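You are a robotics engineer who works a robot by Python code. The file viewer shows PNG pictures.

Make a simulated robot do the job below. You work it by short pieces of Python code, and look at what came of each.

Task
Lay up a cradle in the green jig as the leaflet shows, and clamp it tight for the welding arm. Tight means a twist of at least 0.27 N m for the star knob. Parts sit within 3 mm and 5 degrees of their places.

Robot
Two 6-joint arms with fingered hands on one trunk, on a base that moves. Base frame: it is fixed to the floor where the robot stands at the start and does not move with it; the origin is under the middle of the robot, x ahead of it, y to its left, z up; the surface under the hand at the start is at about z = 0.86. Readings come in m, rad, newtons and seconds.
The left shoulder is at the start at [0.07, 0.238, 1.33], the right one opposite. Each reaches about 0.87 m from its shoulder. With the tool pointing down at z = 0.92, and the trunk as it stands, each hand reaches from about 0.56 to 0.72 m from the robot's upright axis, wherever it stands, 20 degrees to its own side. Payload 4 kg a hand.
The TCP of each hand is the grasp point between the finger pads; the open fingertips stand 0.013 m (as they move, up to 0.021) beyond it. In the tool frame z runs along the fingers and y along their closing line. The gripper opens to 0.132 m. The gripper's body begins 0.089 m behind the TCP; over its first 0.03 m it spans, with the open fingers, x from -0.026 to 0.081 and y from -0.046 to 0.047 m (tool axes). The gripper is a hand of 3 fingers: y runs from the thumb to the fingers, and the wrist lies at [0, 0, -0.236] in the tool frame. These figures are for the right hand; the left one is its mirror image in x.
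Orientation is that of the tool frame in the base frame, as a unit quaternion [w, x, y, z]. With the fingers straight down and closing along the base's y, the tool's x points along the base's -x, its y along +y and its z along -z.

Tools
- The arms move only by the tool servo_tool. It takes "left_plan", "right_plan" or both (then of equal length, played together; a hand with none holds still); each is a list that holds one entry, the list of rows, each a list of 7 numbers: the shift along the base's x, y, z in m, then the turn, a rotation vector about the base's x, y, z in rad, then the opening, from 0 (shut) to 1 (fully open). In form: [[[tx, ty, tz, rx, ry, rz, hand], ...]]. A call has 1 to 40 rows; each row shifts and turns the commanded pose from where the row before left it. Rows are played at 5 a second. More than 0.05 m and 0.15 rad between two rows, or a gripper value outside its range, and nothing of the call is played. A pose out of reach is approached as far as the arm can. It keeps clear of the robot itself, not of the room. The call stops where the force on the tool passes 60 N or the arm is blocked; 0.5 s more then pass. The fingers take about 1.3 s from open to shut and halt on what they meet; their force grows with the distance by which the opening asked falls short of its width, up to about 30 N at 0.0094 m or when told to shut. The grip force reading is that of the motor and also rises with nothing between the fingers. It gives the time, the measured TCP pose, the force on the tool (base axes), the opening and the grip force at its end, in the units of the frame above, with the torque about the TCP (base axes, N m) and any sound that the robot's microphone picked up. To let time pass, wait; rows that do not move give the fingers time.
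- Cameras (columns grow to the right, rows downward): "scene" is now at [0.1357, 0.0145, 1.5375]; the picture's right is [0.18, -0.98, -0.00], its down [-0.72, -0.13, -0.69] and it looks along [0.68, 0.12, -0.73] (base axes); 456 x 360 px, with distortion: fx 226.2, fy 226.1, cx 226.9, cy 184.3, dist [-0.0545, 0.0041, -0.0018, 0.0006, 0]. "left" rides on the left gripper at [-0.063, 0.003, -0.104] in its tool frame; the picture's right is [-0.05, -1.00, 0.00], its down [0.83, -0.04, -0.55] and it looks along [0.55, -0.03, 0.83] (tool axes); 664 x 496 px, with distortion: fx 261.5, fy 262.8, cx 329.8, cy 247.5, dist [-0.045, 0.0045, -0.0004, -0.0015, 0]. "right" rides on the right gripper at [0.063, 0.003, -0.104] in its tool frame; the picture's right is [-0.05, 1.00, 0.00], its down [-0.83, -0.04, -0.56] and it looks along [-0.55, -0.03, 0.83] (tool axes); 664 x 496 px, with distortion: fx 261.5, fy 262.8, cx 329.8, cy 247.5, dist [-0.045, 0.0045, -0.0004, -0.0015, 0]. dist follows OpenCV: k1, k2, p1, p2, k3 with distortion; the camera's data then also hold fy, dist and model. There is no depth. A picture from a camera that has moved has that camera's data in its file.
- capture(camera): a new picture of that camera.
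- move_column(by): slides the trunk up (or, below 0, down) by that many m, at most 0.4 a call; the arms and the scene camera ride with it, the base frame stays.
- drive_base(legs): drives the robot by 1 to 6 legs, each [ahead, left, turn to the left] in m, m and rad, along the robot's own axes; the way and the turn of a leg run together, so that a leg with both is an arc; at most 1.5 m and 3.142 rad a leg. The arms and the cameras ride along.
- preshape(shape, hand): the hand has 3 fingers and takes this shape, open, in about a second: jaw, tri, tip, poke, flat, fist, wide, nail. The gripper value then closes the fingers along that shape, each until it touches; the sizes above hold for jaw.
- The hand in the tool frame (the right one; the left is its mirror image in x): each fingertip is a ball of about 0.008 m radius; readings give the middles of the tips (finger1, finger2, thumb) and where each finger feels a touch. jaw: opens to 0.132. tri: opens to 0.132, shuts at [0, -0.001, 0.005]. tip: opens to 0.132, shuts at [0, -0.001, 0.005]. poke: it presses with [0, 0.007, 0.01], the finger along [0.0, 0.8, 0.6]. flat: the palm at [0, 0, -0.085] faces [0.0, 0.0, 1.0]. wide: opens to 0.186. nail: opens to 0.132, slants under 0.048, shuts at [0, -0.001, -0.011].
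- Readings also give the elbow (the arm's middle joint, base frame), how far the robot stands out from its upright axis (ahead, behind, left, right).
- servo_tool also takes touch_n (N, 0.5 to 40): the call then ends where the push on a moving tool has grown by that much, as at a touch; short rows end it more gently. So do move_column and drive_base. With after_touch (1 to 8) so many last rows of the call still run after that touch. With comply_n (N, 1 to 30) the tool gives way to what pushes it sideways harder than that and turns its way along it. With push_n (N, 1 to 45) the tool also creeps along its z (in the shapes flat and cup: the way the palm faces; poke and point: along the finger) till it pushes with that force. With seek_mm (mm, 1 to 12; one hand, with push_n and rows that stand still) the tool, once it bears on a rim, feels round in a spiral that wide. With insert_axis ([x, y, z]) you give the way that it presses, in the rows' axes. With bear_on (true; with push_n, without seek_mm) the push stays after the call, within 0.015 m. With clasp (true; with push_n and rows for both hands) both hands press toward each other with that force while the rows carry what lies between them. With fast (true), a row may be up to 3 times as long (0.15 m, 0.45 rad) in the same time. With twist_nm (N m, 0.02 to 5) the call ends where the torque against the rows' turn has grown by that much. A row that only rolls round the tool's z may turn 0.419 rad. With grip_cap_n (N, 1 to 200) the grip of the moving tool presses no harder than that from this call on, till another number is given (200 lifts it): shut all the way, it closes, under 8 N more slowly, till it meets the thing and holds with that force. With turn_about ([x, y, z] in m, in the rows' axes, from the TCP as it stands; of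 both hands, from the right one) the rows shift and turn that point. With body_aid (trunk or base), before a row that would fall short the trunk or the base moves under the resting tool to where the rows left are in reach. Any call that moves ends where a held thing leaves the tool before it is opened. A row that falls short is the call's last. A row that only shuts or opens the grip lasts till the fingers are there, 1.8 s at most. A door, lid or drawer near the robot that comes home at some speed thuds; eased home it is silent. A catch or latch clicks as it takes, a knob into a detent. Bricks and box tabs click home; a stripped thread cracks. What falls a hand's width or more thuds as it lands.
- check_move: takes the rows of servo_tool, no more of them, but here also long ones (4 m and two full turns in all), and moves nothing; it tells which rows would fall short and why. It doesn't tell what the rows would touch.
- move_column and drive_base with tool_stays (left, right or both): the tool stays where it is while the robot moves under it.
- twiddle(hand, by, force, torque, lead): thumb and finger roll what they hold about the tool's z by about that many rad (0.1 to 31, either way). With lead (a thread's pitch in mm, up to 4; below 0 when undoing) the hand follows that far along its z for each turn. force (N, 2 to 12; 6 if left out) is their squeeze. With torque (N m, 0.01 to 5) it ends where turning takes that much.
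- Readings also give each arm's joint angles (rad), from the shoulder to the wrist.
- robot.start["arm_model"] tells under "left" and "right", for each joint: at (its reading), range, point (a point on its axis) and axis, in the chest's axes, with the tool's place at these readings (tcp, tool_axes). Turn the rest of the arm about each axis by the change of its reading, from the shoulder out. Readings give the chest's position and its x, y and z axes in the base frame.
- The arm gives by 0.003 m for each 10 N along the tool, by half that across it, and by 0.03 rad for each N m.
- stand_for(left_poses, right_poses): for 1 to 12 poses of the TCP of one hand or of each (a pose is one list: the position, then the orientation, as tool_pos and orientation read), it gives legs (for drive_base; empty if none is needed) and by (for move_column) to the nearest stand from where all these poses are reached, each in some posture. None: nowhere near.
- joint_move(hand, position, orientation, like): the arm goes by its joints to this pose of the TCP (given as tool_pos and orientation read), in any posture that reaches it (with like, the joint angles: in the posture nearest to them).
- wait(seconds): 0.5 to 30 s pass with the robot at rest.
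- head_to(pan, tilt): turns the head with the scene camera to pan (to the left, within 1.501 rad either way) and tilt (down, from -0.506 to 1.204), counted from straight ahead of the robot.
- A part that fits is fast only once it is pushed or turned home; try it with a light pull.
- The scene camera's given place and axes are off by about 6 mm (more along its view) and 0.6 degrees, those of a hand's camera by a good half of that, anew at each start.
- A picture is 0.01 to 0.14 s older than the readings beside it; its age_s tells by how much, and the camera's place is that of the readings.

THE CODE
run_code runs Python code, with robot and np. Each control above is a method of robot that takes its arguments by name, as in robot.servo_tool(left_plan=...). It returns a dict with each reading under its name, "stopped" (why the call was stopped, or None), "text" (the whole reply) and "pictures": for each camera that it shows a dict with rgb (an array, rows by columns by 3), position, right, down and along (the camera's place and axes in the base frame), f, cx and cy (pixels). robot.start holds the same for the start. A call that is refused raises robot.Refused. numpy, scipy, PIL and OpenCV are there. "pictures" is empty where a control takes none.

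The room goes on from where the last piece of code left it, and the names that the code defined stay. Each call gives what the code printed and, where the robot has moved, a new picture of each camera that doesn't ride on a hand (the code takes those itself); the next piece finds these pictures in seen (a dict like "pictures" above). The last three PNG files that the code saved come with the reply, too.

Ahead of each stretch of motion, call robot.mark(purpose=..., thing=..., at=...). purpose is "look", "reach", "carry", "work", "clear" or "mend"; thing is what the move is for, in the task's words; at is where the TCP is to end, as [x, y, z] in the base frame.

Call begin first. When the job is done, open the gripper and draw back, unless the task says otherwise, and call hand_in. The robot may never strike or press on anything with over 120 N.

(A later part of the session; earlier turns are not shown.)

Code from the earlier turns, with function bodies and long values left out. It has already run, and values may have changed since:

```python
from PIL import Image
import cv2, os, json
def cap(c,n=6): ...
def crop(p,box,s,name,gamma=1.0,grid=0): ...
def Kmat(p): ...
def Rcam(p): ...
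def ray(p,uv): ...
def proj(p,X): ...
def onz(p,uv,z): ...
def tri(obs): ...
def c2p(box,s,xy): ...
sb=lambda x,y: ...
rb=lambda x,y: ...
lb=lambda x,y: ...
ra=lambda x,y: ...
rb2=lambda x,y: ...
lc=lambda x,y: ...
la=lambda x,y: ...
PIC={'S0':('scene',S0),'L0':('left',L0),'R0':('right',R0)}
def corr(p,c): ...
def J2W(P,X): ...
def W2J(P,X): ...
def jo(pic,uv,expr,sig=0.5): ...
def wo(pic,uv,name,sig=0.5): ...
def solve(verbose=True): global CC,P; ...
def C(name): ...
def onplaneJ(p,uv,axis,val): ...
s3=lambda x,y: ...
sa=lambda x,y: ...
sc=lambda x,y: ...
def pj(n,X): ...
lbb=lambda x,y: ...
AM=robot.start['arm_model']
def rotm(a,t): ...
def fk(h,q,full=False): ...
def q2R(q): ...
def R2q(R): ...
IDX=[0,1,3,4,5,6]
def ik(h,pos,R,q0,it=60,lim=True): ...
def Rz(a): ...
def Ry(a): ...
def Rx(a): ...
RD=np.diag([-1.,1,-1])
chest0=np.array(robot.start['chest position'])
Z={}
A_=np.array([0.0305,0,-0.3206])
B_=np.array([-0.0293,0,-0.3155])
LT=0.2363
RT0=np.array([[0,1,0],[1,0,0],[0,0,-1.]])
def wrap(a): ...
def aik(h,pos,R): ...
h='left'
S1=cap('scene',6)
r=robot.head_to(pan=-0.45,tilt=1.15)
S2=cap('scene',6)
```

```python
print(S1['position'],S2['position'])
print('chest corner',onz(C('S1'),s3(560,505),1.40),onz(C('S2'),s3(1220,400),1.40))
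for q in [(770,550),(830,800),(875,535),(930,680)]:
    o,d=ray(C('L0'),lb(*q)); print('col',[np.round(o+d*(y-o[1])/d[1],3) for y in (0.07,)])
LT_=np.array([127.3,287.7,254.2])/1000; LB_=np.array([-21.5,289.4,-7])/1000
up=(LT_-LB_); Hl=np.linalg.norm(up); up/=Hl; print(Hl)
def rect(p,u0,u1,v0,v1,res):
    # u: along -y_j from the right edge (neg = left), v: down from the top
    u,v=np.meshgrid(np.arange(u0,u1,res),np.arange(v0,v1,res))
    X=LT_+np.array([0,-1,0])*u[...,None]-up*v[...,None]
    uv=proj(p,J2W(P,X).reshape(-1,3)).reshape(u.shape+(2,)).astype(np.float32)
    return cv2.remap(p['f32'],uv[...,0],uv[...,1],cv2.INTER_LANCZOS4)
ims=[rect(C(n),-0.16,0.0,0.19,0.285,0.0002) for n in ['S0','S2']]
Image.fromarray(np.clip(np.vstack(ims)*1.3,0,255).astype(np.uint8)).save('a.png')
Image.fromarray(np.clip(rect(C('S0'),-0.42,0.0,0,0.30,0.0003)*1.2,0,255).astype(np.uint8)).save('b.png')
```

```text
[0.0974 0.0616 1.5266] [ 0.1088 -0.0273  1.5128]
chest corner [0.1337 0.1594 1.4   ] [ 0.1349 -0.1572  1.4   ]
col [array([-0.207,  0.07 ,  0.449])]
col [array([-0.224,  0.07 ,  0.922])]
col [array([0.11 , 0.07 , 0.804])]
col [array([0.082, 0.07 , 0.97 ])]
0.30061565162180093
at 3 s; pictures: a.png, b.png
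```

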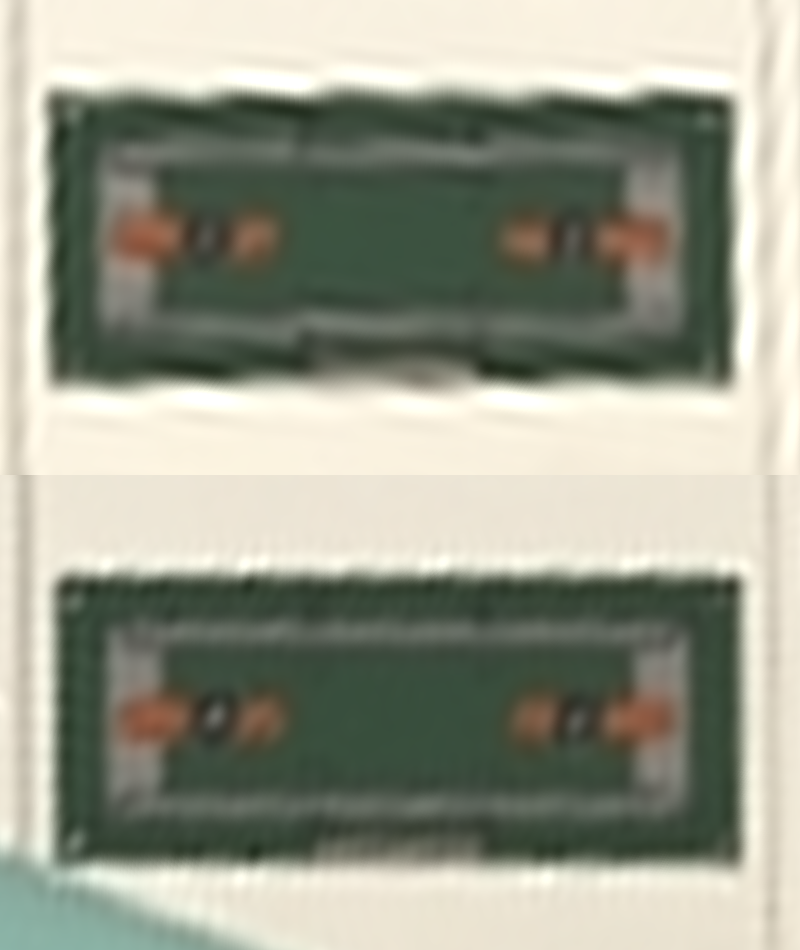

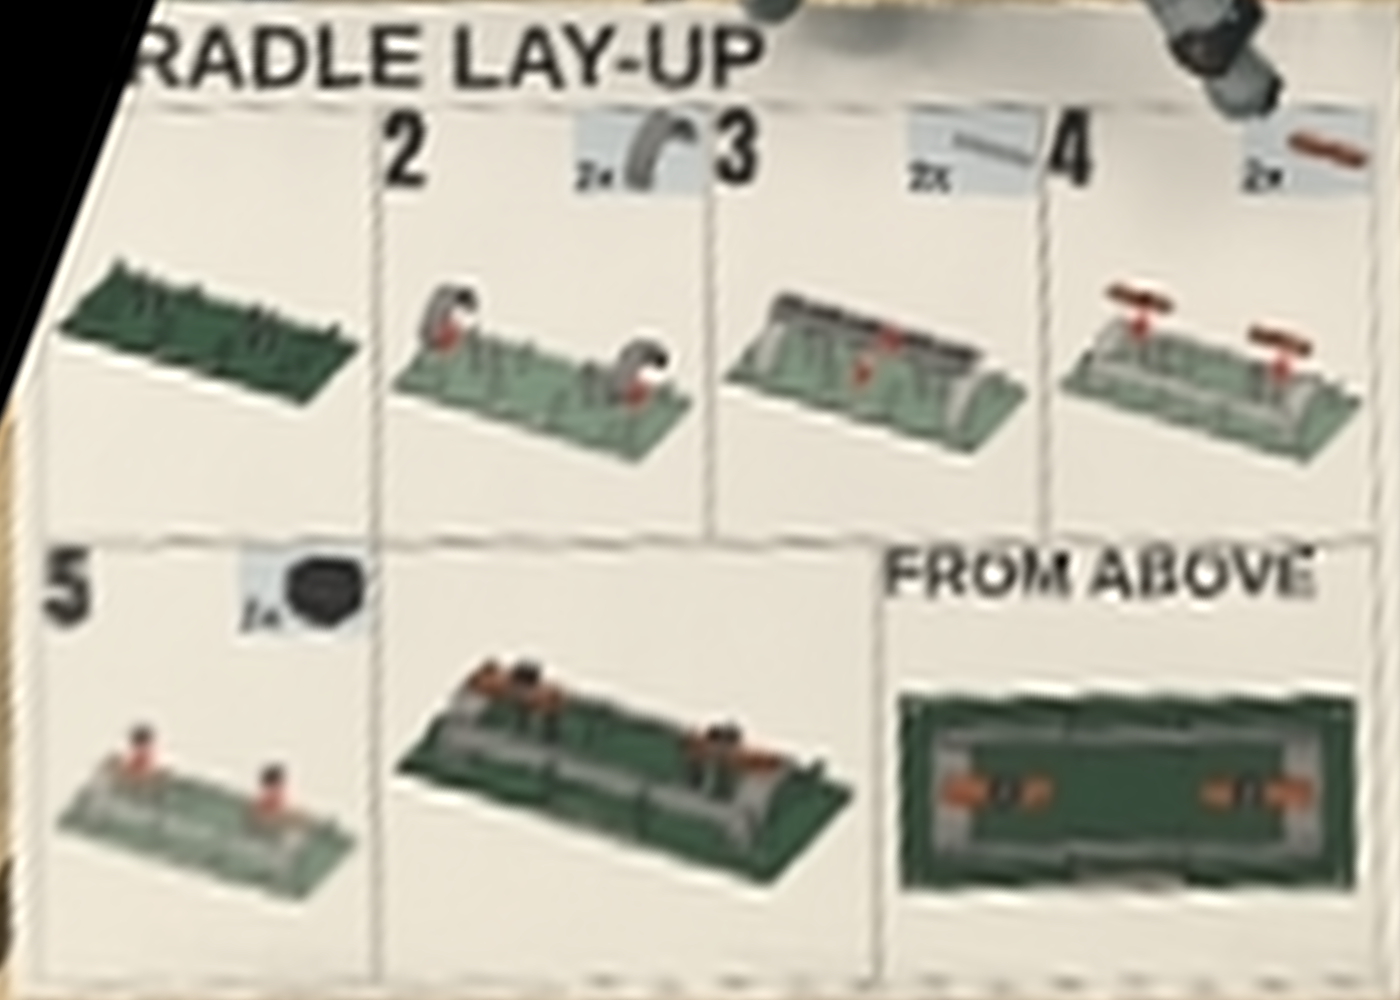

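```python
def RJ(): return Rz(P['jh'])
def toolJ(yaw,tilt=0):
    """tool down, closing axis (tool y) at heading yaw (deg) in J; then tilted about y_j so that it points toward +x_j by tilt deg"""
    return Ry(-np.radians(tilt))@Rz(np.radians(yaw-90))@RD
ZT=-0.0122
def leafdist(X):
    X=np.atleast_2d(X); d=X-LB_
    t=np.clip(d@up,0,Hl); y=np.clip(X[:,1],0.288,0.712)
    Q=LB_+t[:,None]*up; Q[:,1]=y
    return np.linalg.norm(X-Q,axis=1)
def clear(sh,el,wr,tcp,R,h):
    t=np.linspace(0,1,7)[:,None]
    s=-1 if h=='left' else 1
    pts=np.vstack([sh+(el-sh)*t,el+(wr-el)*t,wr+(tcp-R[:,2]*0.11-wr)*t[::2],[tcp+R@[s*0.068,0,-0.115]]])
    rad=np.concatenate([[.06]*7,[.055]*7,[.05]*4,[.025]])
    d=leafdist(pts)-rad
    d=np.minimum(d,0.46-pts[:,0]-rad); d=np.minimum(d,pts[:,1]+0.475-rad)
    ov=pts[:,0]>-0.17-rad
    d=np.where(ov,np.minimum(d,pts[:,2]-ZT-rad),d)
    return d.min()
def evalpose(h,st,pos,R,post=None):
    bx,by,bh,dz=st; Rb=Rz(bh); c=np.array([bx,by,1.3294+dz-P['jz']])
    best=[]
    for q,m,el in aik(h,Rb.T@(pos-c),Rb.T@R):
        if post is not None and (q[1]>np.pi/2)!=(post[0]=='u'): continue
        if post is not None and len(post)>1 and (q[5]>0)!=(post[1]=='+'): continue
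        m=min(m,q[3]-0.35,abs(q[5])-0.25,abs(q[1]-np.pi/2)-0.2)
        if m<-0.3: continue
        sh=c+Rb@np.array([0.0674,0.2377*(1 if h=='left' else -1),0])
        cl=clear(sh,c+Rb@el,pos-R[:,2]*LT,pos,R,h)
        best.append((min(m,cl*4),q,cl))
    return max(best,key=lambda b:b[0]) if best else (-1,None,None)
POS=dict(arch1=([.350,.093,.052],[-25,155],0),arch2=([.252,.438,.052],[5,185],0),
 sadL=([0,.1845,.066],[90,-90],0),sadR=([0,-.1845,.066],[90,-90],0),
 strip1=([.187,-.064,.008],[0,180],0),strip2=([.240,-.076,.008],[0,180],0),
 slotN=([-.058,0,.036],[0,180],55),slotF=([.058,0,.036],[0,180],-55),
 strap1=([.19,.215,0.0],[36,216],0),strap2=([.385,.475,0.0],[-20,160],0),
 studL=([0,.128,.08],[0,180],0),studR=([0,-.128,.08],[0,180],0),
 knob1=([.367,.317,.005],[0,90,180,270],0),knob2=([.378,.582,.005],[0,90,180,270],0))
print('robot in J',W2J(P,[0,0,0]))
import time; t0=time.time()
for h,post,hs in [('left','d',range(-100,11,10)),('left','u',range(-110,1,10)),('right','d',range(-30,81,10)),('right','u',range(-10,101,10))]:
    print(h,post,'stand at start spot; headings',list(hs))
    for n,(pos,yaws,tilt) in POS.items():
        s=''
        for bh in hs:
            b=max((evalpose(h,(-.351,.195,np.radians(bh),dz),np.array(pos),toolJ(y,tilt),post)[0],dz) for y in yaws[:2] for dz in [.16,.08,0,-.08,-.16])
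            s+=f' {b[0]:.2f}/{int(b[1]*100):+03d}' if b[0]>0 else '    .    '
        print(f'{n:7s}',s)
print(time.time()-t0)
```

```text
robot in J [-0.3512  0.1953 -0.8722]
left d stand at start spot; headings [-100, -90, -80, -70, -60, -50, -40, -30, -20, -10, 0, 10]
arch1       .     0.08/+16 0.22/+16 0.22/+16 0.22/+16 0.22/+16 0.13/+08 0.08/+00 0.02/-16    .        .        .    
arch2       .        .        .        .        .     0.08/+16 0.15/+16 0.05/+16 0.01/+16 0.02/+16 0.09/+16 0.03/+08
sadL        .        .        .     0.16/+16 0.30/+16 0.30/+16 0.30/+16 0.08/+16    .        .        .        .    
sadR     0.55/+16 0.40/+16 0.34/+16 0.31/+16 0.12/+16    .        .        .        .        .        .        .    
strip1   0.29/+16 0.32/+16 0.31/+16 0.32/+16 0.32/+16 0.32/+16 0.23/+08 0.08/+08    .        .        .        .    
strip2   0.30/+16 0.32/+16 0.32/+16 0.32/+16 0.32/+16 0.32/+08 0.28/+00 0.10/-08    .        .        .        .    
slotN    0.06/+16    .        .        .        .        .        .        .        .        .        .        .    
slotF    0.25/+16 0.25/+16 0.25/+16 0.23/+16 0.18/+16    .     0.04/+08    .        .        .        .        .    
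strap1      .        .     0.03/+16 0.05/+16 0.02/+08    .        .        .        .        .        .        .    
strap2      .        .        .     0.08/+08 0.08/+08 0.08/+08 0.08/+08    .        .        .        .        .    
studL       .        .     0.11/+16 0.27/+16 0.33/+16 0.34/+16 0.10/+16    .        .        .        .        .    
studR    0.50/+16 0.40/+16 0.30/+16 0.29/+16 0.14/+16    .        .        .        .        .        .        .    
knob1       .        .     0.15/+16 0.15/+16 0.15/+16 0.15/+16    .     0.00/+08    .        .        .        .    
knob2       .        .        .        .     0.02/+00    .     0.01/+00    .        .        .        .        .    
left u stand at start spot; headings [-110, -100, -90, -80, -70, -60, -50, -40, -30, -20, -10, 0]
arch1       .        .        .        .        .     0.22/-08 0.07/-16    .        .        .        .        .    
arch2       .     0.04/+08    .        .        .        .        .        .     0.27/+00 0.13/-16    .        .    
sadL        .        .        .        .        .        .        .        .        .        .        .        .    
sadR        .     0.08/+08 0.28/-16    .        .        .        .        .        .        .        .        .    
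strip1      .        .        .     0.14/+00 0.32/-16    .        .        .        .        .        .        .    
strip2      .        .        .     0.19/+00 0.30/-16    .        .        .        .        .        .        .    
slotN       .        .        .        .        .        .        .        .        .        .        .        .    
slotF       .        .        .        .     0.15/-08 0.08/-16    .        .        .        .        .        .    
strap1      .        .        .        .        .        .     0.11/+00 0.09/-08    .        .        .        .    
strap2      .        .     0.02/-16    .        .        .        .     0.08/-08 0.08/-16    .        .        .    
studL       .        .        .        .        .        .        .        .        .        .        .        .    
studR       .        .     0.21/+00    .        .        .        .        .        .        .        .        .    
knob1    0.15/+00 0.15/+08    .        .        .        .     0.05/+00 0.15/-08    .        .        .        .    
knob2       .        .        .        .        .        .        .        .     0.11/-16    .        .        .    
right d stand at start spot; headings [-30, -20, -10, 0, 10, 20, 30, 40, 50, 60, 70, 80]
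arch1       .        .        .        .     0.20/-08 0.22/+08 0.22/+16 0.22/+16 0.22/+16 0.22/+16 0.11/+16    .    
arch2       .        .        .        .        .        .        .        .     0.09/+16 0.05/+16 0.12/-08 0.23/+16
sadL        .        .        .        .        .        .     0.15/+16 0.30/+16 0.30/+16 0.30/+16 0.08/+16    .    
sadR     0.20/+16 0.35/+16 0.36/+16 0.47/+16 0.51/+16 0.02/+16    .        .        .        .        .        .    
strip1      .     0.10/+08 0.26/+08 0.32/+16 0.32/+16 0.32/+16 0.32/+16 0.32/+16 0.26/+16    .        .        .    
strip2      .     0.08/-08 0.27/+00 0.32/+08 0.32/+16 0.32/+16 0.32/+16 0.32/+16 0.31/+16 0.12/+16    .        .    
slotN    0.03/+16 0.09/+16 0.08/+08 0.01/+00    .     0.05/+16 0.11/+16 0.04/+16    .        .        .        .    
slotF       .        .        .        .        .        .        .     0.04/+16 0.25/+08 0.25/+16 0.25/+16 0.25/+16
strap1      .        .        .        .     0.13/+16 0.16/+08 0.17/+16 0.17/+16 0.17/-08 0.17/+16 0.17/+16 0.15/+16
strap2      .        .        .        .        .        .        .        .        .        .        .     0.08/+08
studL       .        .        .        .        .     0.14/+16 0.34/+16 0.32/+16 0.26/+16 0.07/+16    .        .    
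studR    0.05/+16 0.24/+16 0.28/+16 0.35/+16 0.54/+16 0.24/+16    .        .        .        .        .        .    
knob1       .        .        .        .        .        .     0.15/-16 0.15/+00 0.15/+08 0.15/+08 0.15/+16 0.15/+16
knob2       .        .        .        .        .        .        .        .        .        .        .        .    
right u stand at start spot; headings [-10, 0, 10, 20, 30, 40, 50, 60, 70, 80, 90, 100]
arch1       .        .        .        .        .     0.22/-08    .        .        .        .        .     0.04/+16
arch2       .        .        .        .        .        .        .        .     0.30/-08 0.04/+08    .        .    
sadL        .        .        .        .        .        .        .        .        .        .        .        .    
sadR        .     0.36/+00    .        .        .        .        .        .        .     0.01/+00    .        .    
strip1      .        .        .     0.32/-16    .        .        .        .        .        .        .     0.00/+00
strip2      .        .        .     0.26/-16 0.16/+00    .        .        .        .        .     0.09/+16 0.09/+00
slotN       .        .        .        .        .        .        .        .        .        .        .        .    
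slotF       .        .        .        .     0.25/-16    .        .        .        .        .     0.06/+16 0.04/+08
strap1      .        .        .        .        .        .     0.17/-08    .        .        .        .        .    
strap2      .        .        .        .        .        .        .        .     0.08/-16 0.08/-08    .        .    
studL       .        .        .        .        .        .        .        .        .        .        .        .    
studR       .     0.17/-08 0.12/+08    .        .        .        .        .        .        .        .        .    
knob1       .        .        .        .        .        .        .     0.15/-08 0.08/+00    .        .        .    
knob2       .        .        .        .        .        .        .        .        .     0.03/-16 0.11/-16    .    
2.82755184173584
at 3 s; pictures: none, as the robot has not moved
```

```python
for q in [(400,620),(900,560),(440,890),(820,880),(690,825),(545,880),(1320,460),(1320,930),(960,560)]:
    print(q,np.round(W2J(P,onz(C('L0'),lb(*q),0.0))*1000))
print('seam',W2J(P,onz(C('S0'),s3(40,980),0.86)),W2J(P,onz(C('S0'),s3(205,595),0.86)))
print('wall corner',W2J(P,onz(C('S2'),s3(670,148),0.86)),W2J(P,onz(C('S2'),s3(1013,408),0.86)))
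for pic,q in [('S2',s3(672,5)),('S0',s3(1335,0)),('R0',lb(622,880))]:
    o,d=ray(C(pic),q); a=W2J(P,o); b=W2J(P,o+d)-a; print(pic,a,b, a+b*(0.455-a[0])/b[0])
def sc_(st,names,post='d-'):
    out={}
    for n in names:
        pos,yaws,tilt=POS[n]
        out[n]=max(evalpose('left',st,np.array(pos),toolJ(y,tilt),post)[0] for y in yaws[:2])
    return out
import itertools
t0=time.time()
names=list(POS)
res=[]
for bx,by,bh,dz in itertools.product([-.46,-.40,-.35,-.30,-.26],[.12,.2,.28,.36],range(-90,-19,10),[.16,.11]):
    res.append(((bx,by,bh,dz),sc_((bx,by,np.radians(bh),dz),names)))
print(time.time()-t0)
for grp in [['arch1','sadL','sadR','arch2'],['arch1','sadR'],['arch2','sadL'],['strip1','slotN'],['strip2','slotF'],['strip1','strip2','slotN','slotF'],['strap1','strap2','studL','studR','knob1','knob2'],['strap2','knob2','studL'],['strap1','knob1','studR'],['knob2']]:
    b=sorted(res,key=lambda r:-min(r[1][n] for n in grp))[:4]
    print(grp)
    for st,o in b: print('   ',st,[round(o[n],2) for n in grp])
```

```text
(400, 620) [-950. 1568. -872.]
(900, 560) [-1059.  -114.  -872.]
(440, 890) [-3202.  2564.  -872.]
(820, 880) [-3556.   260.  -872.]
(690, 825) [-2656.   879.  -872.]
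(545, 880) [-3170.  1859.  -872.]
(1320, 460) [ -967. -1356.  -872.]
(1320, 930) [-6030. -3745.  -872.]
(960, 560) [-1105.  -305.  -872.]
seam [-0.0502  0.7298 -0.0122] [ 0.4     0.7329 -0.0122]
wall corner [ 0.4405 -0.4684 -0.0122] [-0.1653 -0.4647 -0.0122]
S2 [-0.2527  0.1382  0.6326] [ 0.6711 -0.5929 -0.4451] [ 0.455  -0.487   0.1633]
S0 [-0.2126  0.1717  0.6583] [ 0.7118 -0.6985 -0.0739] [ 0.455  -0.4834  0.589 ]
R0 [-0.1164 -0.2453  0.3936] [ 0.8712 -0.3615 -0.3321] [ 0.455  -0.4825  0.1758]
3.8996706008911133
['arch1', 'sadL', 'sadR', 'arch2']
    (-0.4, 0.12, -50, 0.16) [np.float64(0.12), np.float64(0.3), np.float64(0.1), np.float64(0.19)]
    (-0.4, 0.12, -60, 0.16) [np.float64(0.22), np.float64(0.12), np.float64(0.29), np.float64(0.09)]
    (-0.4, 0.2, -60, 0.16) [np.float64(0.17), np.float64(0.3), np.float64(0.23), np.float64(0.04)]
    (-0.35, 0.12, -50, 0.16) [np.float64(0.22), np.float64(0.3), np.float64(-0.01), np.float64(0.02)]
['arch1', 'sadR']
    (-0.4, 0.12, -90, 0.16) [np.float64(0.22), np.float64(0.55)]
    (-0.4, 0.12, -80, 0.16) [np.float64(0.22), np.float64(0.4)]
    (-0.4, 0.12, -70, 0.16) [np.float64(0.22), np.float64(0.34)]
    (-0.4, 0.12, -60, 0.16) [np.float64(0.22), np.float64(0.29)]
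['arch2', 'sadL']
    (-0.4, 0.36, -60, 0.16) [np.float64(0.24), np.float64(0.3)]
    (-0.35, 0.28, -50, 0.16) [np.float64(0.23), np.float64(0.26)]
    (-0.4, 0.2, -50, 0.16) [np.float64(0.22), np.float64(0.3)]
    (-0.46, 0.2, -60, 0.16) [np.float64(0.21), np.float64(0.3)]
['strip1', 'slotN']
    (-0.46, 0.12, -90, 0.16) [np.float64(0.32), np.float64(0.25)]
    (-0.46, 0.2, -90, 0.16) [np.float64(0.32), np.float64(0.25)]
    (-0.46, 0.2, -90, 0.11) [np.float64(0.27), np.float64(0.25)]
    (-0.46, 0.28, -90, 0.16) [np.float64(0.32), np.float64(0.25)]
['strip2', 'slotF']
    (-0.4, 0.12, -90, 0.16) [np.float64(0.32), np.float64(0.25)]
    (-0.4, 0.12, -80, 0.16) [np.float64(0.32), np.float64(0.25)]
    (-0.4, 0.12, -80, 0.11) [np.float64(0.32), np.float64(0.25)]
    (-0.4, 0.2, -90, 0.16) [np.float64(0.32), np.float64(0.25)]
['strip1', 'strip2', 'slotN', 'slotF']
    (-0.46, 0.12, -80, 0.11) [np.float64(0.32), np.float64(0.32), np.float64(0.17), np.float64(0.2)]
    (-0.46, 0.2, -90, 0.11) [np.float64(0.27), np.float64(0.32), np.float64(0.25), np.float64(0.14)]
    (-0.4, 0.2, -90, 0.16) [np.float64(0.32), np.float64(0.32), np.float64(0.12), np.float64(0.25)]
    (-0.4, 0.28, -90, 0.11) [np.float64(0.32), np.float64(0.32), np.float64(0.1), np.float64(0.25)]
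['strap1', 'strap2', 'studL', 'studR', 'knob1', 'knob2']
    (-0.26, 0.28, -80, 0.16) [np.float64(0.08), np.float64(0.07), np.float64(0.26), np.float64(0.25), np.float64(0.1), np.float64(0.07)]
    (-0.35, 0.36, -80, 0.11) [np.float64(0.06), np.float64(0.08), np.float64(0.22), np.float64(0.25), np.float64(0.14), np.float64(0.11)]
    (-0.3, 0.36, -80, 0.16) [np.float64(0.03), np.float64(0.08), np.float64(0.34), np.float64(0.34), np.float64(0.15), np.float64(0.11)]
    (-0.26, 0.36, -80, 0.16) [np.float64(0.04), np.float64(0.08), np.float64(0.28), np.float64(0.25), np.float64(0.15), np.float64(0.03)]
['strap2', 'knob2', 'studL']
    (-0.35, 0.36, -80, 0.11) [np.float64(0.08), np.float64(0.11), np.float64(0.22)]
    (-0.35, 0.36, -70, 0.11) [np.float64(0.08), np.float64(0.11), np.float64(0.13)]
    (-0.35, 0.36, -60, 0.11) [np.float64(0.08), np.float64(0.11), np.float64(0.15)]
    (-0.3, 0.2, -60, 0.11) [np.float64(0.08), np.float64(0.08), np.float64(0.13)]
['strap1', 'knob1', 'studR']
    (-0.3, 0.36, -90, 0.16) [np.float64(0.1), np.float64(0.15), np.float64(0.35)]
    (-0.35, 0.12, -70, 0.16) [np.float64(0.09), np.float64(0.15), np.float64(0.28)]
    (-0.35, 0.36, -90, 0.16) [np.float64(0.08), np.float64(0.15), np.float64(0.38)]
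    (-0.26, 0.28, -80, 0.16) [np.float64(0.08), np.float64(0.1), np.float64(0.25)]
['knob2']
    (-0.35, 0.28, -50, 0.11) [np.float64(0.11)]
    (-0.35, 0.36, -80, 0.11) [np.float64(0.11)]
    (-0.35, 0.36, -70, 0.11) [np.float64(0.11)]
    (-0.35, 0.36, -60, 0.11) [np.float64(0.11)]
at 3 s; pictures: none, as the robot has not moved
```

```python
from scipy.optimize import minimize
def ev(st,pos,yaw,tilt=0): return evalpose('left',st,np.array(pos,float),toolJ(yaw,tilt),'d-')
GA=[([.350,.093,.052],-25,0),([.33,.09,.15],-25,0),([.252,.438,.052],5,0),([.26,.438,.10],5,0),([.26,.3,.10],5,0),
    ([0,.1845,.066],-90,0),([0,.1845,.17],-90,0),([0,-.1845,.066],-90,0),([0,-.1845,.17],-90,0)]
GB=[([.187,-.064,.008],0,0),([.24,-.076,.008],0,0),([.187,-.064,.14],0,0),([-.058,0,.036],0,55),([-.05,0,.14],0,55),([.058,0,.036],0,-55),([.05,0,.14],0,-55)]
def best_stand(G,starts,bxmax=-0.33,bymin=0.17):
    out=[]
    for s0 in starts:
        def f(s):
            v=np.array([ev(s,*g)[0] for g in G])
            return np.log(np.exp(-40*v).sum())/40+10*max(0,s[3]-0.16)+10*max(0,s[0]-bxmax)+10*max(0,bymin-s[1])+10*max(0,s[1]-0.36)
        r=minimize(f,s0,method='Nelder-Mead',options=dict(maxfev=300,initial_simplex=np.array([s0]+[np.array(s0)+d for d in np.diag([-.04,.04,.15,-.03])])))
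        print(np.round(r.x,3),round(np.degrees(r.x[2])),np.round([ev(r.x,*g)[0] for g in G],2)); out.append(r.x)
    return out
a=best_stand(GA,[(-.4,.18,-1.0,.16),(-.4,.3,-1.2,.16),(-.38,.3,-1.5,.16)])
b=best_stand(GB,[(-.43,.2,-1.5,.16),(-.45,.18,-1.2,.12)])
c=best_stand(GA+GB,[(-.43,.2,-1.5,.16),(-.42,.2,-1.2,.15),(-.42,.3,-1.5,.15)])
```

```text
[-0.4   0.18 -0.85  0.16] -49 [-1.    0.3   0.21 -0.09  0.3   0.3   0.14  0.06 -0.02]
[-0.44  0.3  -1.2   0.16] -69 [-1.    0.3   0.08 -1.   -0.05  0.3   0.09  0.2   0.29]
[-0.38  0.3  -1.35  0.16] -77 [ 0.22  0.25 -1.   -1.   -1.    0.3  -1.    0.45  0.16]
[-0.362  0.36  -1.69   0.139] -97 [0.32 0.32 0.12 0.18 0.1  0.13 0.32]
[-0.424  0.36  -1.601  0.062] -92 [0.26 0.26 0.18 0.22 0.17 0.17 0.25]
[-0.43  0.2  -1.35  0.16] -77 [ 0.09 -0.05 -0.06 -1.   -1.   -0.16 -1.    0.39  0.1   0.32  0.29  0.41  0.08 -0.08 -1.    0.2 ]
[-0.417  0.222 -1.322  0.14 ] -76 [ 0.22 -0.04 -1.   -1.   -1.   -0.09 -1.    0.34  0.04  0.32  0.32  0.38  0.   -0.21 -0.02  0.16]
[-0.41   0.305 -1.481  0.146] -85 [ 0.2  -0.17 -1.   -1.   -1.    0.05 -1.    0.43  0.13  0.32 -0.08  0.43  0.12  0.   -1.    0.23]
at 3 s; pictures: none, as the robot has not moved
```

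```python
RG=np.array(AM['left']['range'])
def vRy(a):
    c,s=np.cos(a),np.sin(a); z=np.zeros_like(a); o=z+1
    return np.stack([np.stack([c,z,s],-1),np.stack([z,o,z],-1),np.stack([-s,z,c],-1)],-2)
def vRx(a):
    c,s=np.cos(a),np.sin(a); z=np.zeros_like(a); o=z+1
    return np.stack([np.stack([o,z,z],-1),np.stack([z,c,-s],-1),np.stack([z,s,c],-1)],-2)
def vRz(a):
    c,s=np.cos(a),np.sin(a); z=np.zeros_like(a); o=z+1
    return np.stack([np.stack([c,-s,z],-1),np.stack([s,c,z],-1),np.stack([z,z,o],-1)],-2)
def vev(ST,pos,R,detail=False):
    ST=np.atleast_2d(ST); pos=np.array(pos,float)
    Rb=vRz(ST[:,2]); c=np.stack([ST[:,0],ST[:,1],1.3294+ST[:,3]-P['jz']],1)
    sh=c+Rb@np.array([0.0674,0.2377,0.0005]); wr=pos-R[:,2]*LT
    w=np.einsum('nji,nj->ni',Rb,wr-sh)
    la_,lb_=np.linalg.norm(A_),np.linalg.norm(B_)
    cc=((w*w).sum(1)-la_**2-lb_**2)/(2*la_*lb_)
    off=np.arctan2(A_[0],-A_[2])-np.arctan2(B_[0],-B_[2])
    q3=np.arccos(np.clip(cc,-1,1))+off
    wl=A_+vRy(-q3)@B_; sn=-w[:,1]/wl[:,2]
    q1=np.arcsin(np.clip(sn,-1,1)); v=np.einsum('nij,nj->ni',vRx(q1),wl)
    q0=wrap(np.arctan2(w[:,0],-w[:,2])-np.arctan2(v[:,0],-v[:,2]))
    R01=vRy(-q0)@vRx(q1)
    M=np.swapaxes(Rb@R01@vRy(-q3),1,2)@R@RT0.T
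    q5=-np.arccos(np.clip(M[:,2,2],-1,1)); q4=np.arctan2(M[:,1,2],M[:,0,2]); q6=np.arctan2(M[:,2,1],-M[:,2,0])
    q=np.stack([q0,q1,q0*0,q3,q4,q5,q6],1)
    m=np.minimum(q-RG[:,0],RG[:,1]-q)[:,IDX].min(1)
    m=np.minimum.reduce([m,(q3-0.40)*0.7-np.maximum(cc-1,0),-q5-0.25,np.pi/2-q1-0.3])
    el=sh+np.einsum('nij,j->ni',Rb@R01,A_)
    t=np.linspace(0,1,9)[None,:,None]
    pts=np.concatenate([sh[:,None]+(el-sh)[:,None]*t,el[:,None]+(wr-el)[:,None]*t],1)
    d=(leafdist(pts.reshape(-1,3)).reshape(pts.shape[:2])-0.055).min(1)
    d=np.minimum(d,(pts[...,2]-0.055-np.where(pts[...,0]>-0.23,ZT,-1)).min(1))
    if detail: return np.minimum(m,d*4),q,d
    return np.minimum(m,d*4)
GRID=np.array(list(itertools.product(np.arange(-.56,-.27,.02),np.arange(.14,.40,.02),np.radians(np.arange(-100,-19,4)),[.04,.08,.12,.16])))
def search(G,n=4,mask=None):
    V=np.array([vev(GRID,g[0],toolJ(*g[1:])) for g in G]); m=V.min(0)
    if mask is not None: m=np.where(mask,m,-9)
    for i in np.argsort(-m)[:n]: print(np.round(GRID[i],2),round(np.degrees(GRID[i,2])),np.round(V[:,i],2))
    print()
a1=[([.350,.093,.052],-25,0),([.33,.09,.12],-25,0)]
a2=[([.252,.438,.052],5,0),([.26,.438,.08],5,0),([.28,.3,.08],5,0),([.24,.19,.1],-20,0)]
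sL=[([0,.1845,.066],-90,0),([0,.1845,.13],-90,0)]; sR=[([0,-.1845,.066],-90,0),([0,-.1845,.13],-90,0)]
for nm,G in [('a1 sR',a1+sR),('a1 sL',a1+sL),('a2 sL',a2+sL),('a2 sR',a2+sR),('all',a1+a2+sL+sR),('a1 a2 sL',a1+a2+sL),('GB',GB)]:
    print(nm); search(G)
```

```text
a1 sR
[-0.34  0.32 -1.33  0.16] -76 [0.33 0.32 0.35 0.31]
[-0.32  0.32 -1.33  0.16] -76 [0.34 0.31 0.31 0.3 ]
[-0.36  0.3  -1.26  0.16] -72 [0.29 0.4  0.32 0.31]
[-0.28  0.36 -1.4   0.16] -80 [0.4  0.29 0.28 0.29]

a1 sL
[-0.34  0.38 -1.4   0.16] -80 [0.26 0.37 0.36 0.23]
[-0.34  0.36 -1.33  0.16] -76 [0.27 0.41 0.38 0.22]
[-0.34  0.34 -1.26  0.16] -72 [0.28 0.36 0.4  0.21]
[-0.34  0.32 -1.19  0.16] -68 [0.28 0.31 0.41 0.21]

a2 sL
[-0.46  0.36 -1.05  0.16] -60 [0.17 0.18 0.21 0.2  0.36 0.17]
[-0.48  0.32 -1.05  0.16] -60 [0.16 0.16 0.23 0.22 0.42 0.27]
[-0.44  0.26 -0.91  0.16] -52 [0.16 0.17 0.2  0.18 0.37 0.19]
[-0.42  0.22 -0.84  0.16] -48 [0.16 0.17 0.19 0.16 0.38 0.2 ]

a2 sR
[-0.46  0.2  -0.91  0.16] -52 [0.16 0.16 0.22 0.21 0.21 0.18]
[-0.48  0.18 -0.91  0.16] -52 [0.15 0.2  0.23 0.23 0.25 0.23]
[-0.46  0.14 -0.84  0.16] -48 [0.15 0.21 0.22 0.22 0.18 0.15]
[-0.46  0.18 -0.91  0.16] -52 [0.16 0.14 0.23 0.22 0.22 0.19]

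all
[-0.38  0.18 -0.84  0.16] -48 [-0.03  0.34  0.11 -0.06  0.25  0.18  0.41  0.21  0.01 -0.04]
[-0.36  0.22 -0.84  0.16] -48 [ 0.02  0.3   0.12 -0.06  0.22  0.13  0.39  0.19 -0.03 -0.08]
[-0.38  0.16 -0.84  0.16] -48 [ 0.08  0.34  0.09 -0.09  0.27  0.2   0.39  0.19  0.01 -0.04]
[-0.38  0.14 -0.77  0.16] -44 [-0.01  0.37  0.16  0.04  0.23  0.18  0.4   0.2  -0.04 -0.1 ]

a1 a2 sL
[-0.34  0.14 -0.63  0.16] -36 [0.11 0.33 0.15 0.19 0.15 0.11 0.39 0.2 ]
[-0.34  0.18 -0.7   0.16] -40 [0.1  0.3  0.17 0.13 0.16 0.1  0.32 0.21]
[-0.32  0.14 -0.63  0.16] -36 [0.26 0.27 0.17 0.13 0.15 0.1  0.32 0.17]
[-0.32  0.14 -0.56  0.16] -32 [0.14 0.32 0.12 0.23 0.11 0.09 0.23 0.16]

GB
[-0.42  0.38 -1.61  0.04] -92 [0.22 0.15 0.14 0.21 0.16 0.15 0.14]
[-0.44  0.34 -1.54  0.04] -88 [0.26 0.19 0.15 0.17 0.1  0.12 0.16]
[-0.36  0.38 -1.68  0.12] -96 [0.29 0.22 0.12 0.16 0.09 0.11 0.23]
[-0.4   0.36 -1.61  0.08] -92 [0.24 0.22 0.11 0.16 0.08 0.16 0.17]
at 3 s; pictures: none, as the robot has not moved
```

```python
robot.mark(purpose="reach",thing="arch behind the leaflet",at=[0.383,0.319,1.305])
r=robot.move_column(by=0.16)
r=robot.head_to(pan=0.6,tilt=0.85)
def show(r):
    for k in ['t','stopped','left_tool_pos','left_orientation','left_force','left_ft_torque','left_finger_gap','left_grip_force','left_joint angles','left_elbow','robot x, y, heading','chest position']:
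        print(k,r.get(k),end='; ')
    ex=[k for k in r if k not in robot.start and k!='pictures']
    print({k:r[k] for k in ex})
show(r)
def snap(name,cam='left',n=4):
    p=cap(cam,n); PIC[name]=(cam,p); return p
snap('S3','scene',6);snap('L1');snap('R1','right')
crop(PIC['S3'][1],(0,0,456,360),3,'a.png',0.8,50)
crop(PIC['L1'][1],(0,0,664,496),2,'b.png',0.8,50)
```

```text
t 7.7; stopped None; left_tool_pos [0.3828, 0.318, 1.3044]; left_orientation [-0.001, 0.0, 1.0, 0.0]; left_force [0.5, -0.2, 0.3]; left_ft_torque [0.0, -0.02, -0.02]; left_finger_gap 0.132; left_grip_force 0.2; left_joint angles [-0.216, 2.539, 0.0, 2.258, -0.85, 0.827, -1.059]; left_elbow [0.155, 0.4186, 1.7412]; robot x, y, heading [0.0001, -0.0038, 0.004]; chest position [0.002, 0.0005, 1.4897]; {}
at 8 s; pictures: scene, a.png, b.png
```

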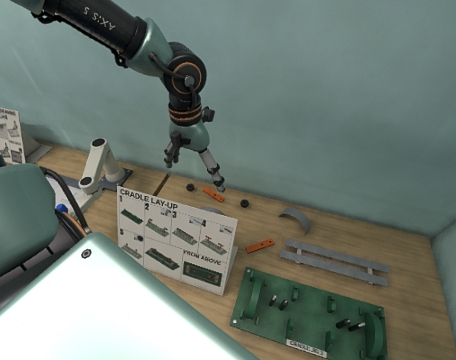

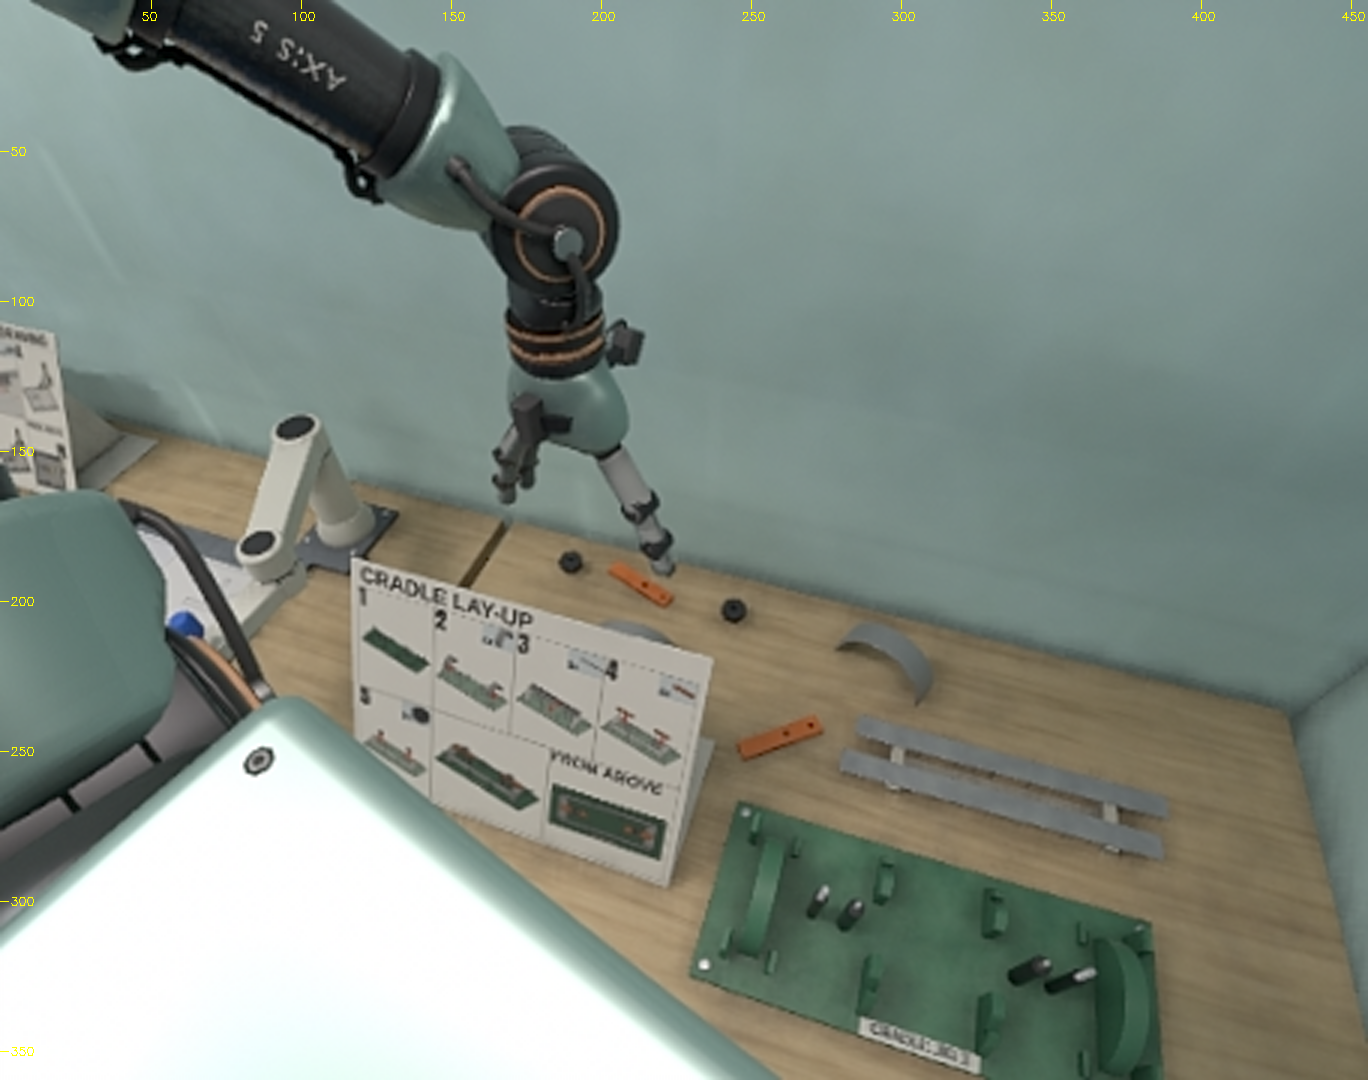

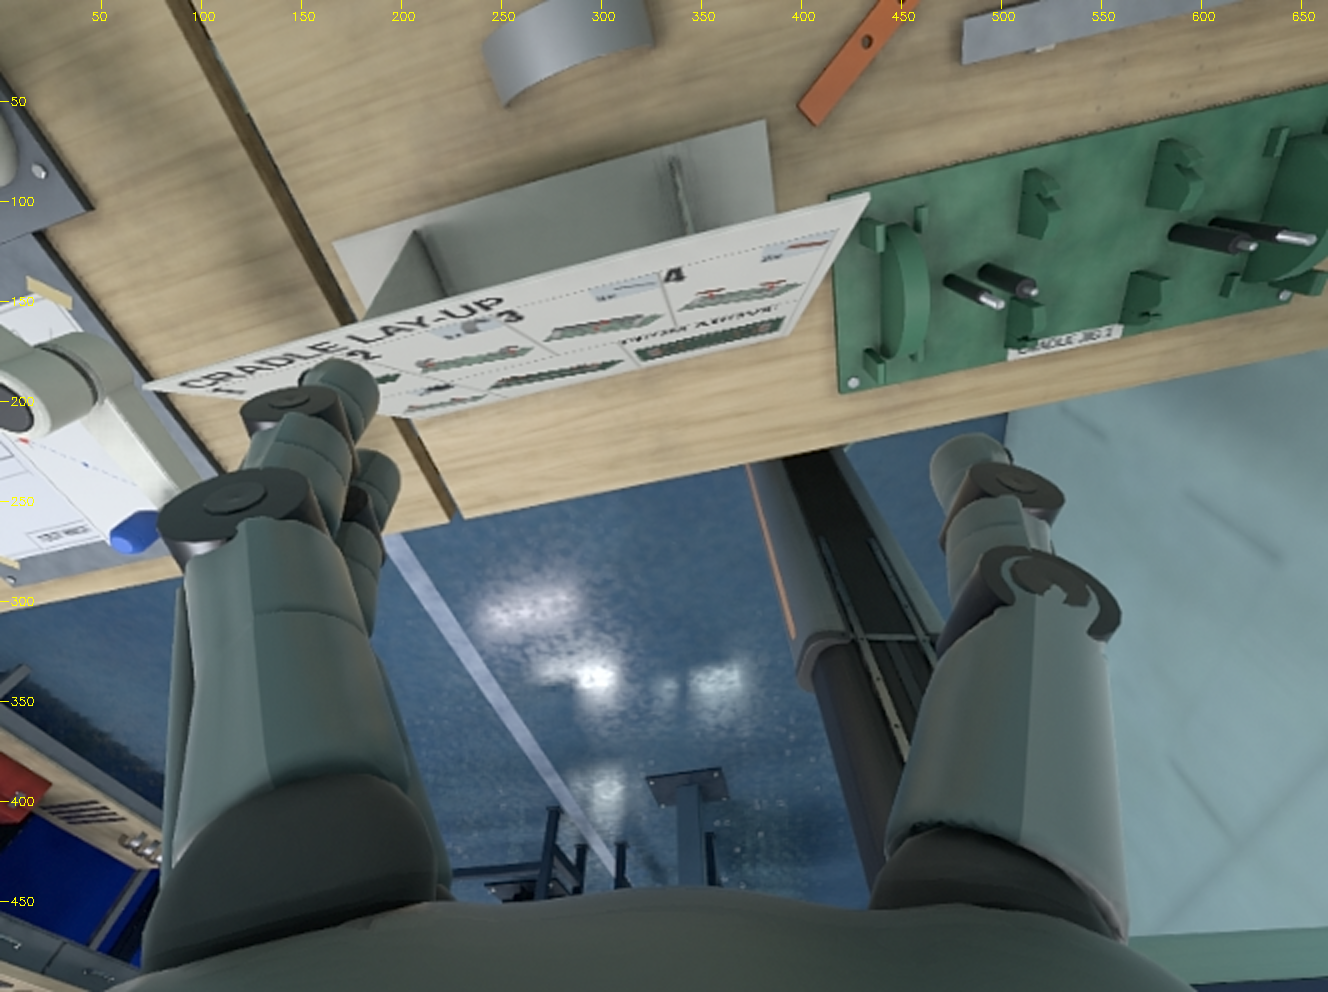

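```python
print('stripe end',tri([(C('L0'),lb(822,745)),(C('L1'),lb(793,636))]))
print('sleeve corner',tri([(C('L0'),lb(893,765)),(C('L1'),lb(847,642))]))
pj('arch2 footL',onz(C('L1'),lb(506,106),0.86)); pj('arch2 footR',onz(C('L1'),lb(655,46),0.86))
print(tri([(C('L0'),lbb(305,232)),(C('L1'),lb(506,106))]))
def fkJ(st,q,h='left'):
    T,RT,pts,axs=fk(h,q,True); Rb=Rz(st[2]); c=np.array([st[0],st[1],1.3294+st[3]-P['jz']])
    return c+Rb@T,Rb@RT,c+Rb@pts[3],c+Rb@pts[5]
STA=np.array([-.44,.24,np.radians(-51),.16])
q0=np.array(r['left_joint angles'])
for tgt,yaw in [([.16,.14,.19],0),([.2,.16,.19],0)]:
    m,q1,d=vev(STA,tgt,toolJ(yaw),True); q1=q1[0]; print(m,q1,d)
    for t in np.linspace(0,1,11):
        T,RT,el,wr=fkJ(STA,q0+(q1-q0)*t); print(round(t,1),T,RT[:,2],'el',el,'wr',wr,round(leafdist(np.array([T,el,wr,(el+wr)/2,(T+wr)/2])).min(),3))
```

```text
stripe end (array([-0.0952,  0.1126,  0.9246]), [array([-0.4,  0.1]), array([ 0.3, -0.1])])
sleeve corner (array([-0.0494,  0.0628,  0.9725]), [array([-0.6,  0.1]), array([ 0.4, -0.1])])
arch2 footL W [0.475  0.4555 0.86  ] J [231.4 501.5 -12.2]
arch2 footR W [0.5215 0.3294 0.86  ] J [241.2 367.5 -12.2]
(array([0.4734, 0.4589, 0.8471]), [array([-0.1, -2.2]), array([-0. ,  1.5])])
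[0.141] [ 0.1812  0.5705  0.      1.7071  0.5886 -1.8661  0.9669] [0.0982]
0.0 [0.0466 0.1459 0.4348] [ 0.0012 -0.0029 -1.    ] el [-0.0178  0.3854  0.8694] wr [0.0464 0.1467 0.6711] 0.244
0.1 [0.0542 0.0555 0.4644] [-0.0873 -0.4532 -0.8871] el [0.0088 0.429  0.8326] wr [0.0748 0.1627 0.674 ] 0.322
0.2 [ 0.0943 -0.0078  0.5262] [-0.0336 -0.7944 -0.6065] el [0.0298 0.4655 0.7863] wr [0.1022 0.18   0.6694] 0.4
0.3 [ 0.1647 -0.0274  0.5916] [ 0.157  -0.948  -0.2769] el [0.0446 0.493  0.7325] wr [0.1276 0.1966 0.657 ] 0.413
0.4 [ 0.252  -0.0024  0.6301] [ 0.432  -0.9015 -0.0277] el [0.0531 0.5101 0.6736] wr [0.1498 0.2106 0.6366] 0.391
0.5 [0.3348 0.0529 0.6202] [ 0.7066 -0.7061  0.0477] el [0.0551 0.5158 0.612 ] wr [0.1678 0.2197 0.6089] 0.357
0.6 [0.3907 0.1155 0.5575] [ 0.8894 -0.4509 -0.0756] el [0.0506 0.51   0.5507] wr [0.1805 0.222  0.5754] 0.306
0.7 [0.4021 0.1629 0.4556] [ 0.9103 -0.225  -0.3474] el [0.0397 0.4928 0.4921] wr [0.187  0.2159 0.5378] 0.254
0.8 [0.3618 0.1812 0.3416] [ 0.7433 -0.0819 -0.6639] el [0.0225 0.4652 0.439 ] wr [0.1862 0.2005 0.4985] 0.212
0.9 [0.2755 0.1698 0.2455] [ 0.4155 -0.0226 -0.9093] el [-0.0004  0.4287  0.3935] wr [0.1775 0.1751 0.4604] 0.177
1.0 [0.1604 0.1399 0.1901] [ 0.0011 -0.0017 -1.    ] el [-0.0288  0.3852  0.3578] wr [0.1602 0.1402 0.4264] 0.153
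[0.203] [ 0.2189  0.6538  0.      1.589   0.6564 -1.8042  0.9015] [0.0956]
0.0 [0.0466 0.1459 0.4348] [ 0.0012 -0.0029 -1.    ] el [-0.0178  0.3854  0.8694] wr [0.0464 0.1467 0.6711] 0.244
0.1 [0.0592 0.0548 0.4681] [-0.0765 -0.4526 -0.8884] el [0.007  0.4282 0.8347] wr [0.0772 0.1618 0.678 ] 0.324
0.2 [ 0.1044 -0.0078  0.5335] [-0.0136 -0.7925 -0.6097] el [0.027  0.4642 0.7911] wr [0.1076 0.1795 0.6775] 0.406
0.3 [ 0.1794 -0.025   0.6025] [ 0.1813 -0.9427 -0.2801] el [0.0418 0.4916 0.7404] wr [0.1365 0.1978 0.6686] 0.424
0.4 [0.2704 0.0041 0.6444] [ 0.4553 -0.8899 -0.028 ] el [0.0512 0.5091 0.6845] wr [0.1627 0.2144 0.651 ] 0.405
0.5 [0.3567 0.0647 0.6372] [ 0.7257 -0.6861  0.0521] el [0.0551 0.5158 0.626 ] wr [0.1851 0.2268 0.6249] 0.371
0.6 [0.4161 0.1329 0.5755] [ 0.9038 -0.4227 -0.067 ] el [0.0534 0.5113 0.5671] wr [0.2025 0.2327 0.5914] 0.322
0.7 [0.4315 0.1848 0.4724] [ 0.9215 -0.1922 -0.3376] el [0.0462 0.4958 0.5105] wr [0.2138 0.2302 0.5522] 0.269
0.8 [0.3955 0.2055 0.3545] [ 0.7525 -0.0515 -0.6566] el [0.0334 0.4702 0.4583] wr [0.2178 0.2177 0.5098] 0.225
0.9 [0.3132 0.1936 0.2525] [ 0.4219 -0.0035 -0.9066] el [0.0154 0.4357 0.4129] wr [0.2136 0.1944 0.4668] 0.186
1.0 [0.2004 0.1599 0.1901] [ 0.0011 -0.0017 -1.    ] el [-0.0078  0.394   0.3759] wr [0.2002 0.1603 0.4264] 0.151
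at 8 s; pictures: none, as the robot has not moved
```

```python
LAST={}
def upd(r):
    LAST.update({k:v for k,v in r.items() if k!='pictures'}); return r
upd(r)
def stand(r=None):
    r=r or LAST
    c=np.array(r['chest position']); ax=np.array(r['chest axes'])
    j=W2J(P,c); return np.array([j[0],j[1],wrap(np.arctan2(ax[0][1],ax[0][0])-P['jh']),c[2]-1.3294])
def legto(st):
    s=stand(); d=Rz(-s[2])[:2,:2]@(np.array(st[:2])-s[:2]); th=st[2]-s[2]
    if abs(th)>1e-3:
        V=np.array([[np.sin(th),-(1-np.cos(th))],[1-np.cos(th),np.sin(th)]])/th; d=np.linalg.solve(V,d)
    return [float(d[0]),float(d[1]),float(th)]
print(stand(),legto(STA))
robot.mark(purpose="reach",thing="arch behind the leaflet",at=[float(v) for v in J2W(P,[.252,.438,.052])])
r=upd(robot.drive_base(legs=[legto(STA)])); show(r); print(stand(),STA, r['chest axes'])
r=upd(robot.head_to(pan=0.85,tilt=0.85))
snap('S4','scene',6);snap('L2');snap('R2','right')
crop(PIC['S4'][1],(0,0,456,360),3,'a.png',0.8,50)
crop(PIC['L2'][1],(0,0,664,496),2,'b.png',0.8,50)
crop(PIC['R2'][1],(0,0,664,496),1.5,'c.png',0.8,50)
```

```text
[-0.3491  0.1952 -0.2805  0.1603] [-0.10207693297795575, -0.013075183191861295, -0.6096622256114926]
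t 10.3; stopped None; left_tool_pos [0.3971, 0.0618, 1.3057]; left_orientation [-0.001, 0.297, 0.955, 0.0]; left_force [0.3, -0.2, 0.2]; left_ft_torque [-0.01, 0.0, 0.01]; left_finger_gap 0.132; left_grip_force 0.0; left_joint angles [-0.215, 2.539, 0.0, 2.26, -0.85, 0.827, -1.059]; left_elbow [0.2678, 0.2719, 1.743]; robot x, y, heading [-0.0964, 0.0224, -0.604]; chest position [-0.0983, 0.0164, 1.4888]; {}
[-0.4411  0.2383 -0.8844  0.1594] [-0.44    0.24   -0.8901  0.16  ] [[0.8231, -0.5679, -0.0013], [0.5679, 0.8231, 0.0005], [0.0007, -0.0011, 1.0]]
at 12 s; pictures: scene, a.png, b.png, c.png
```

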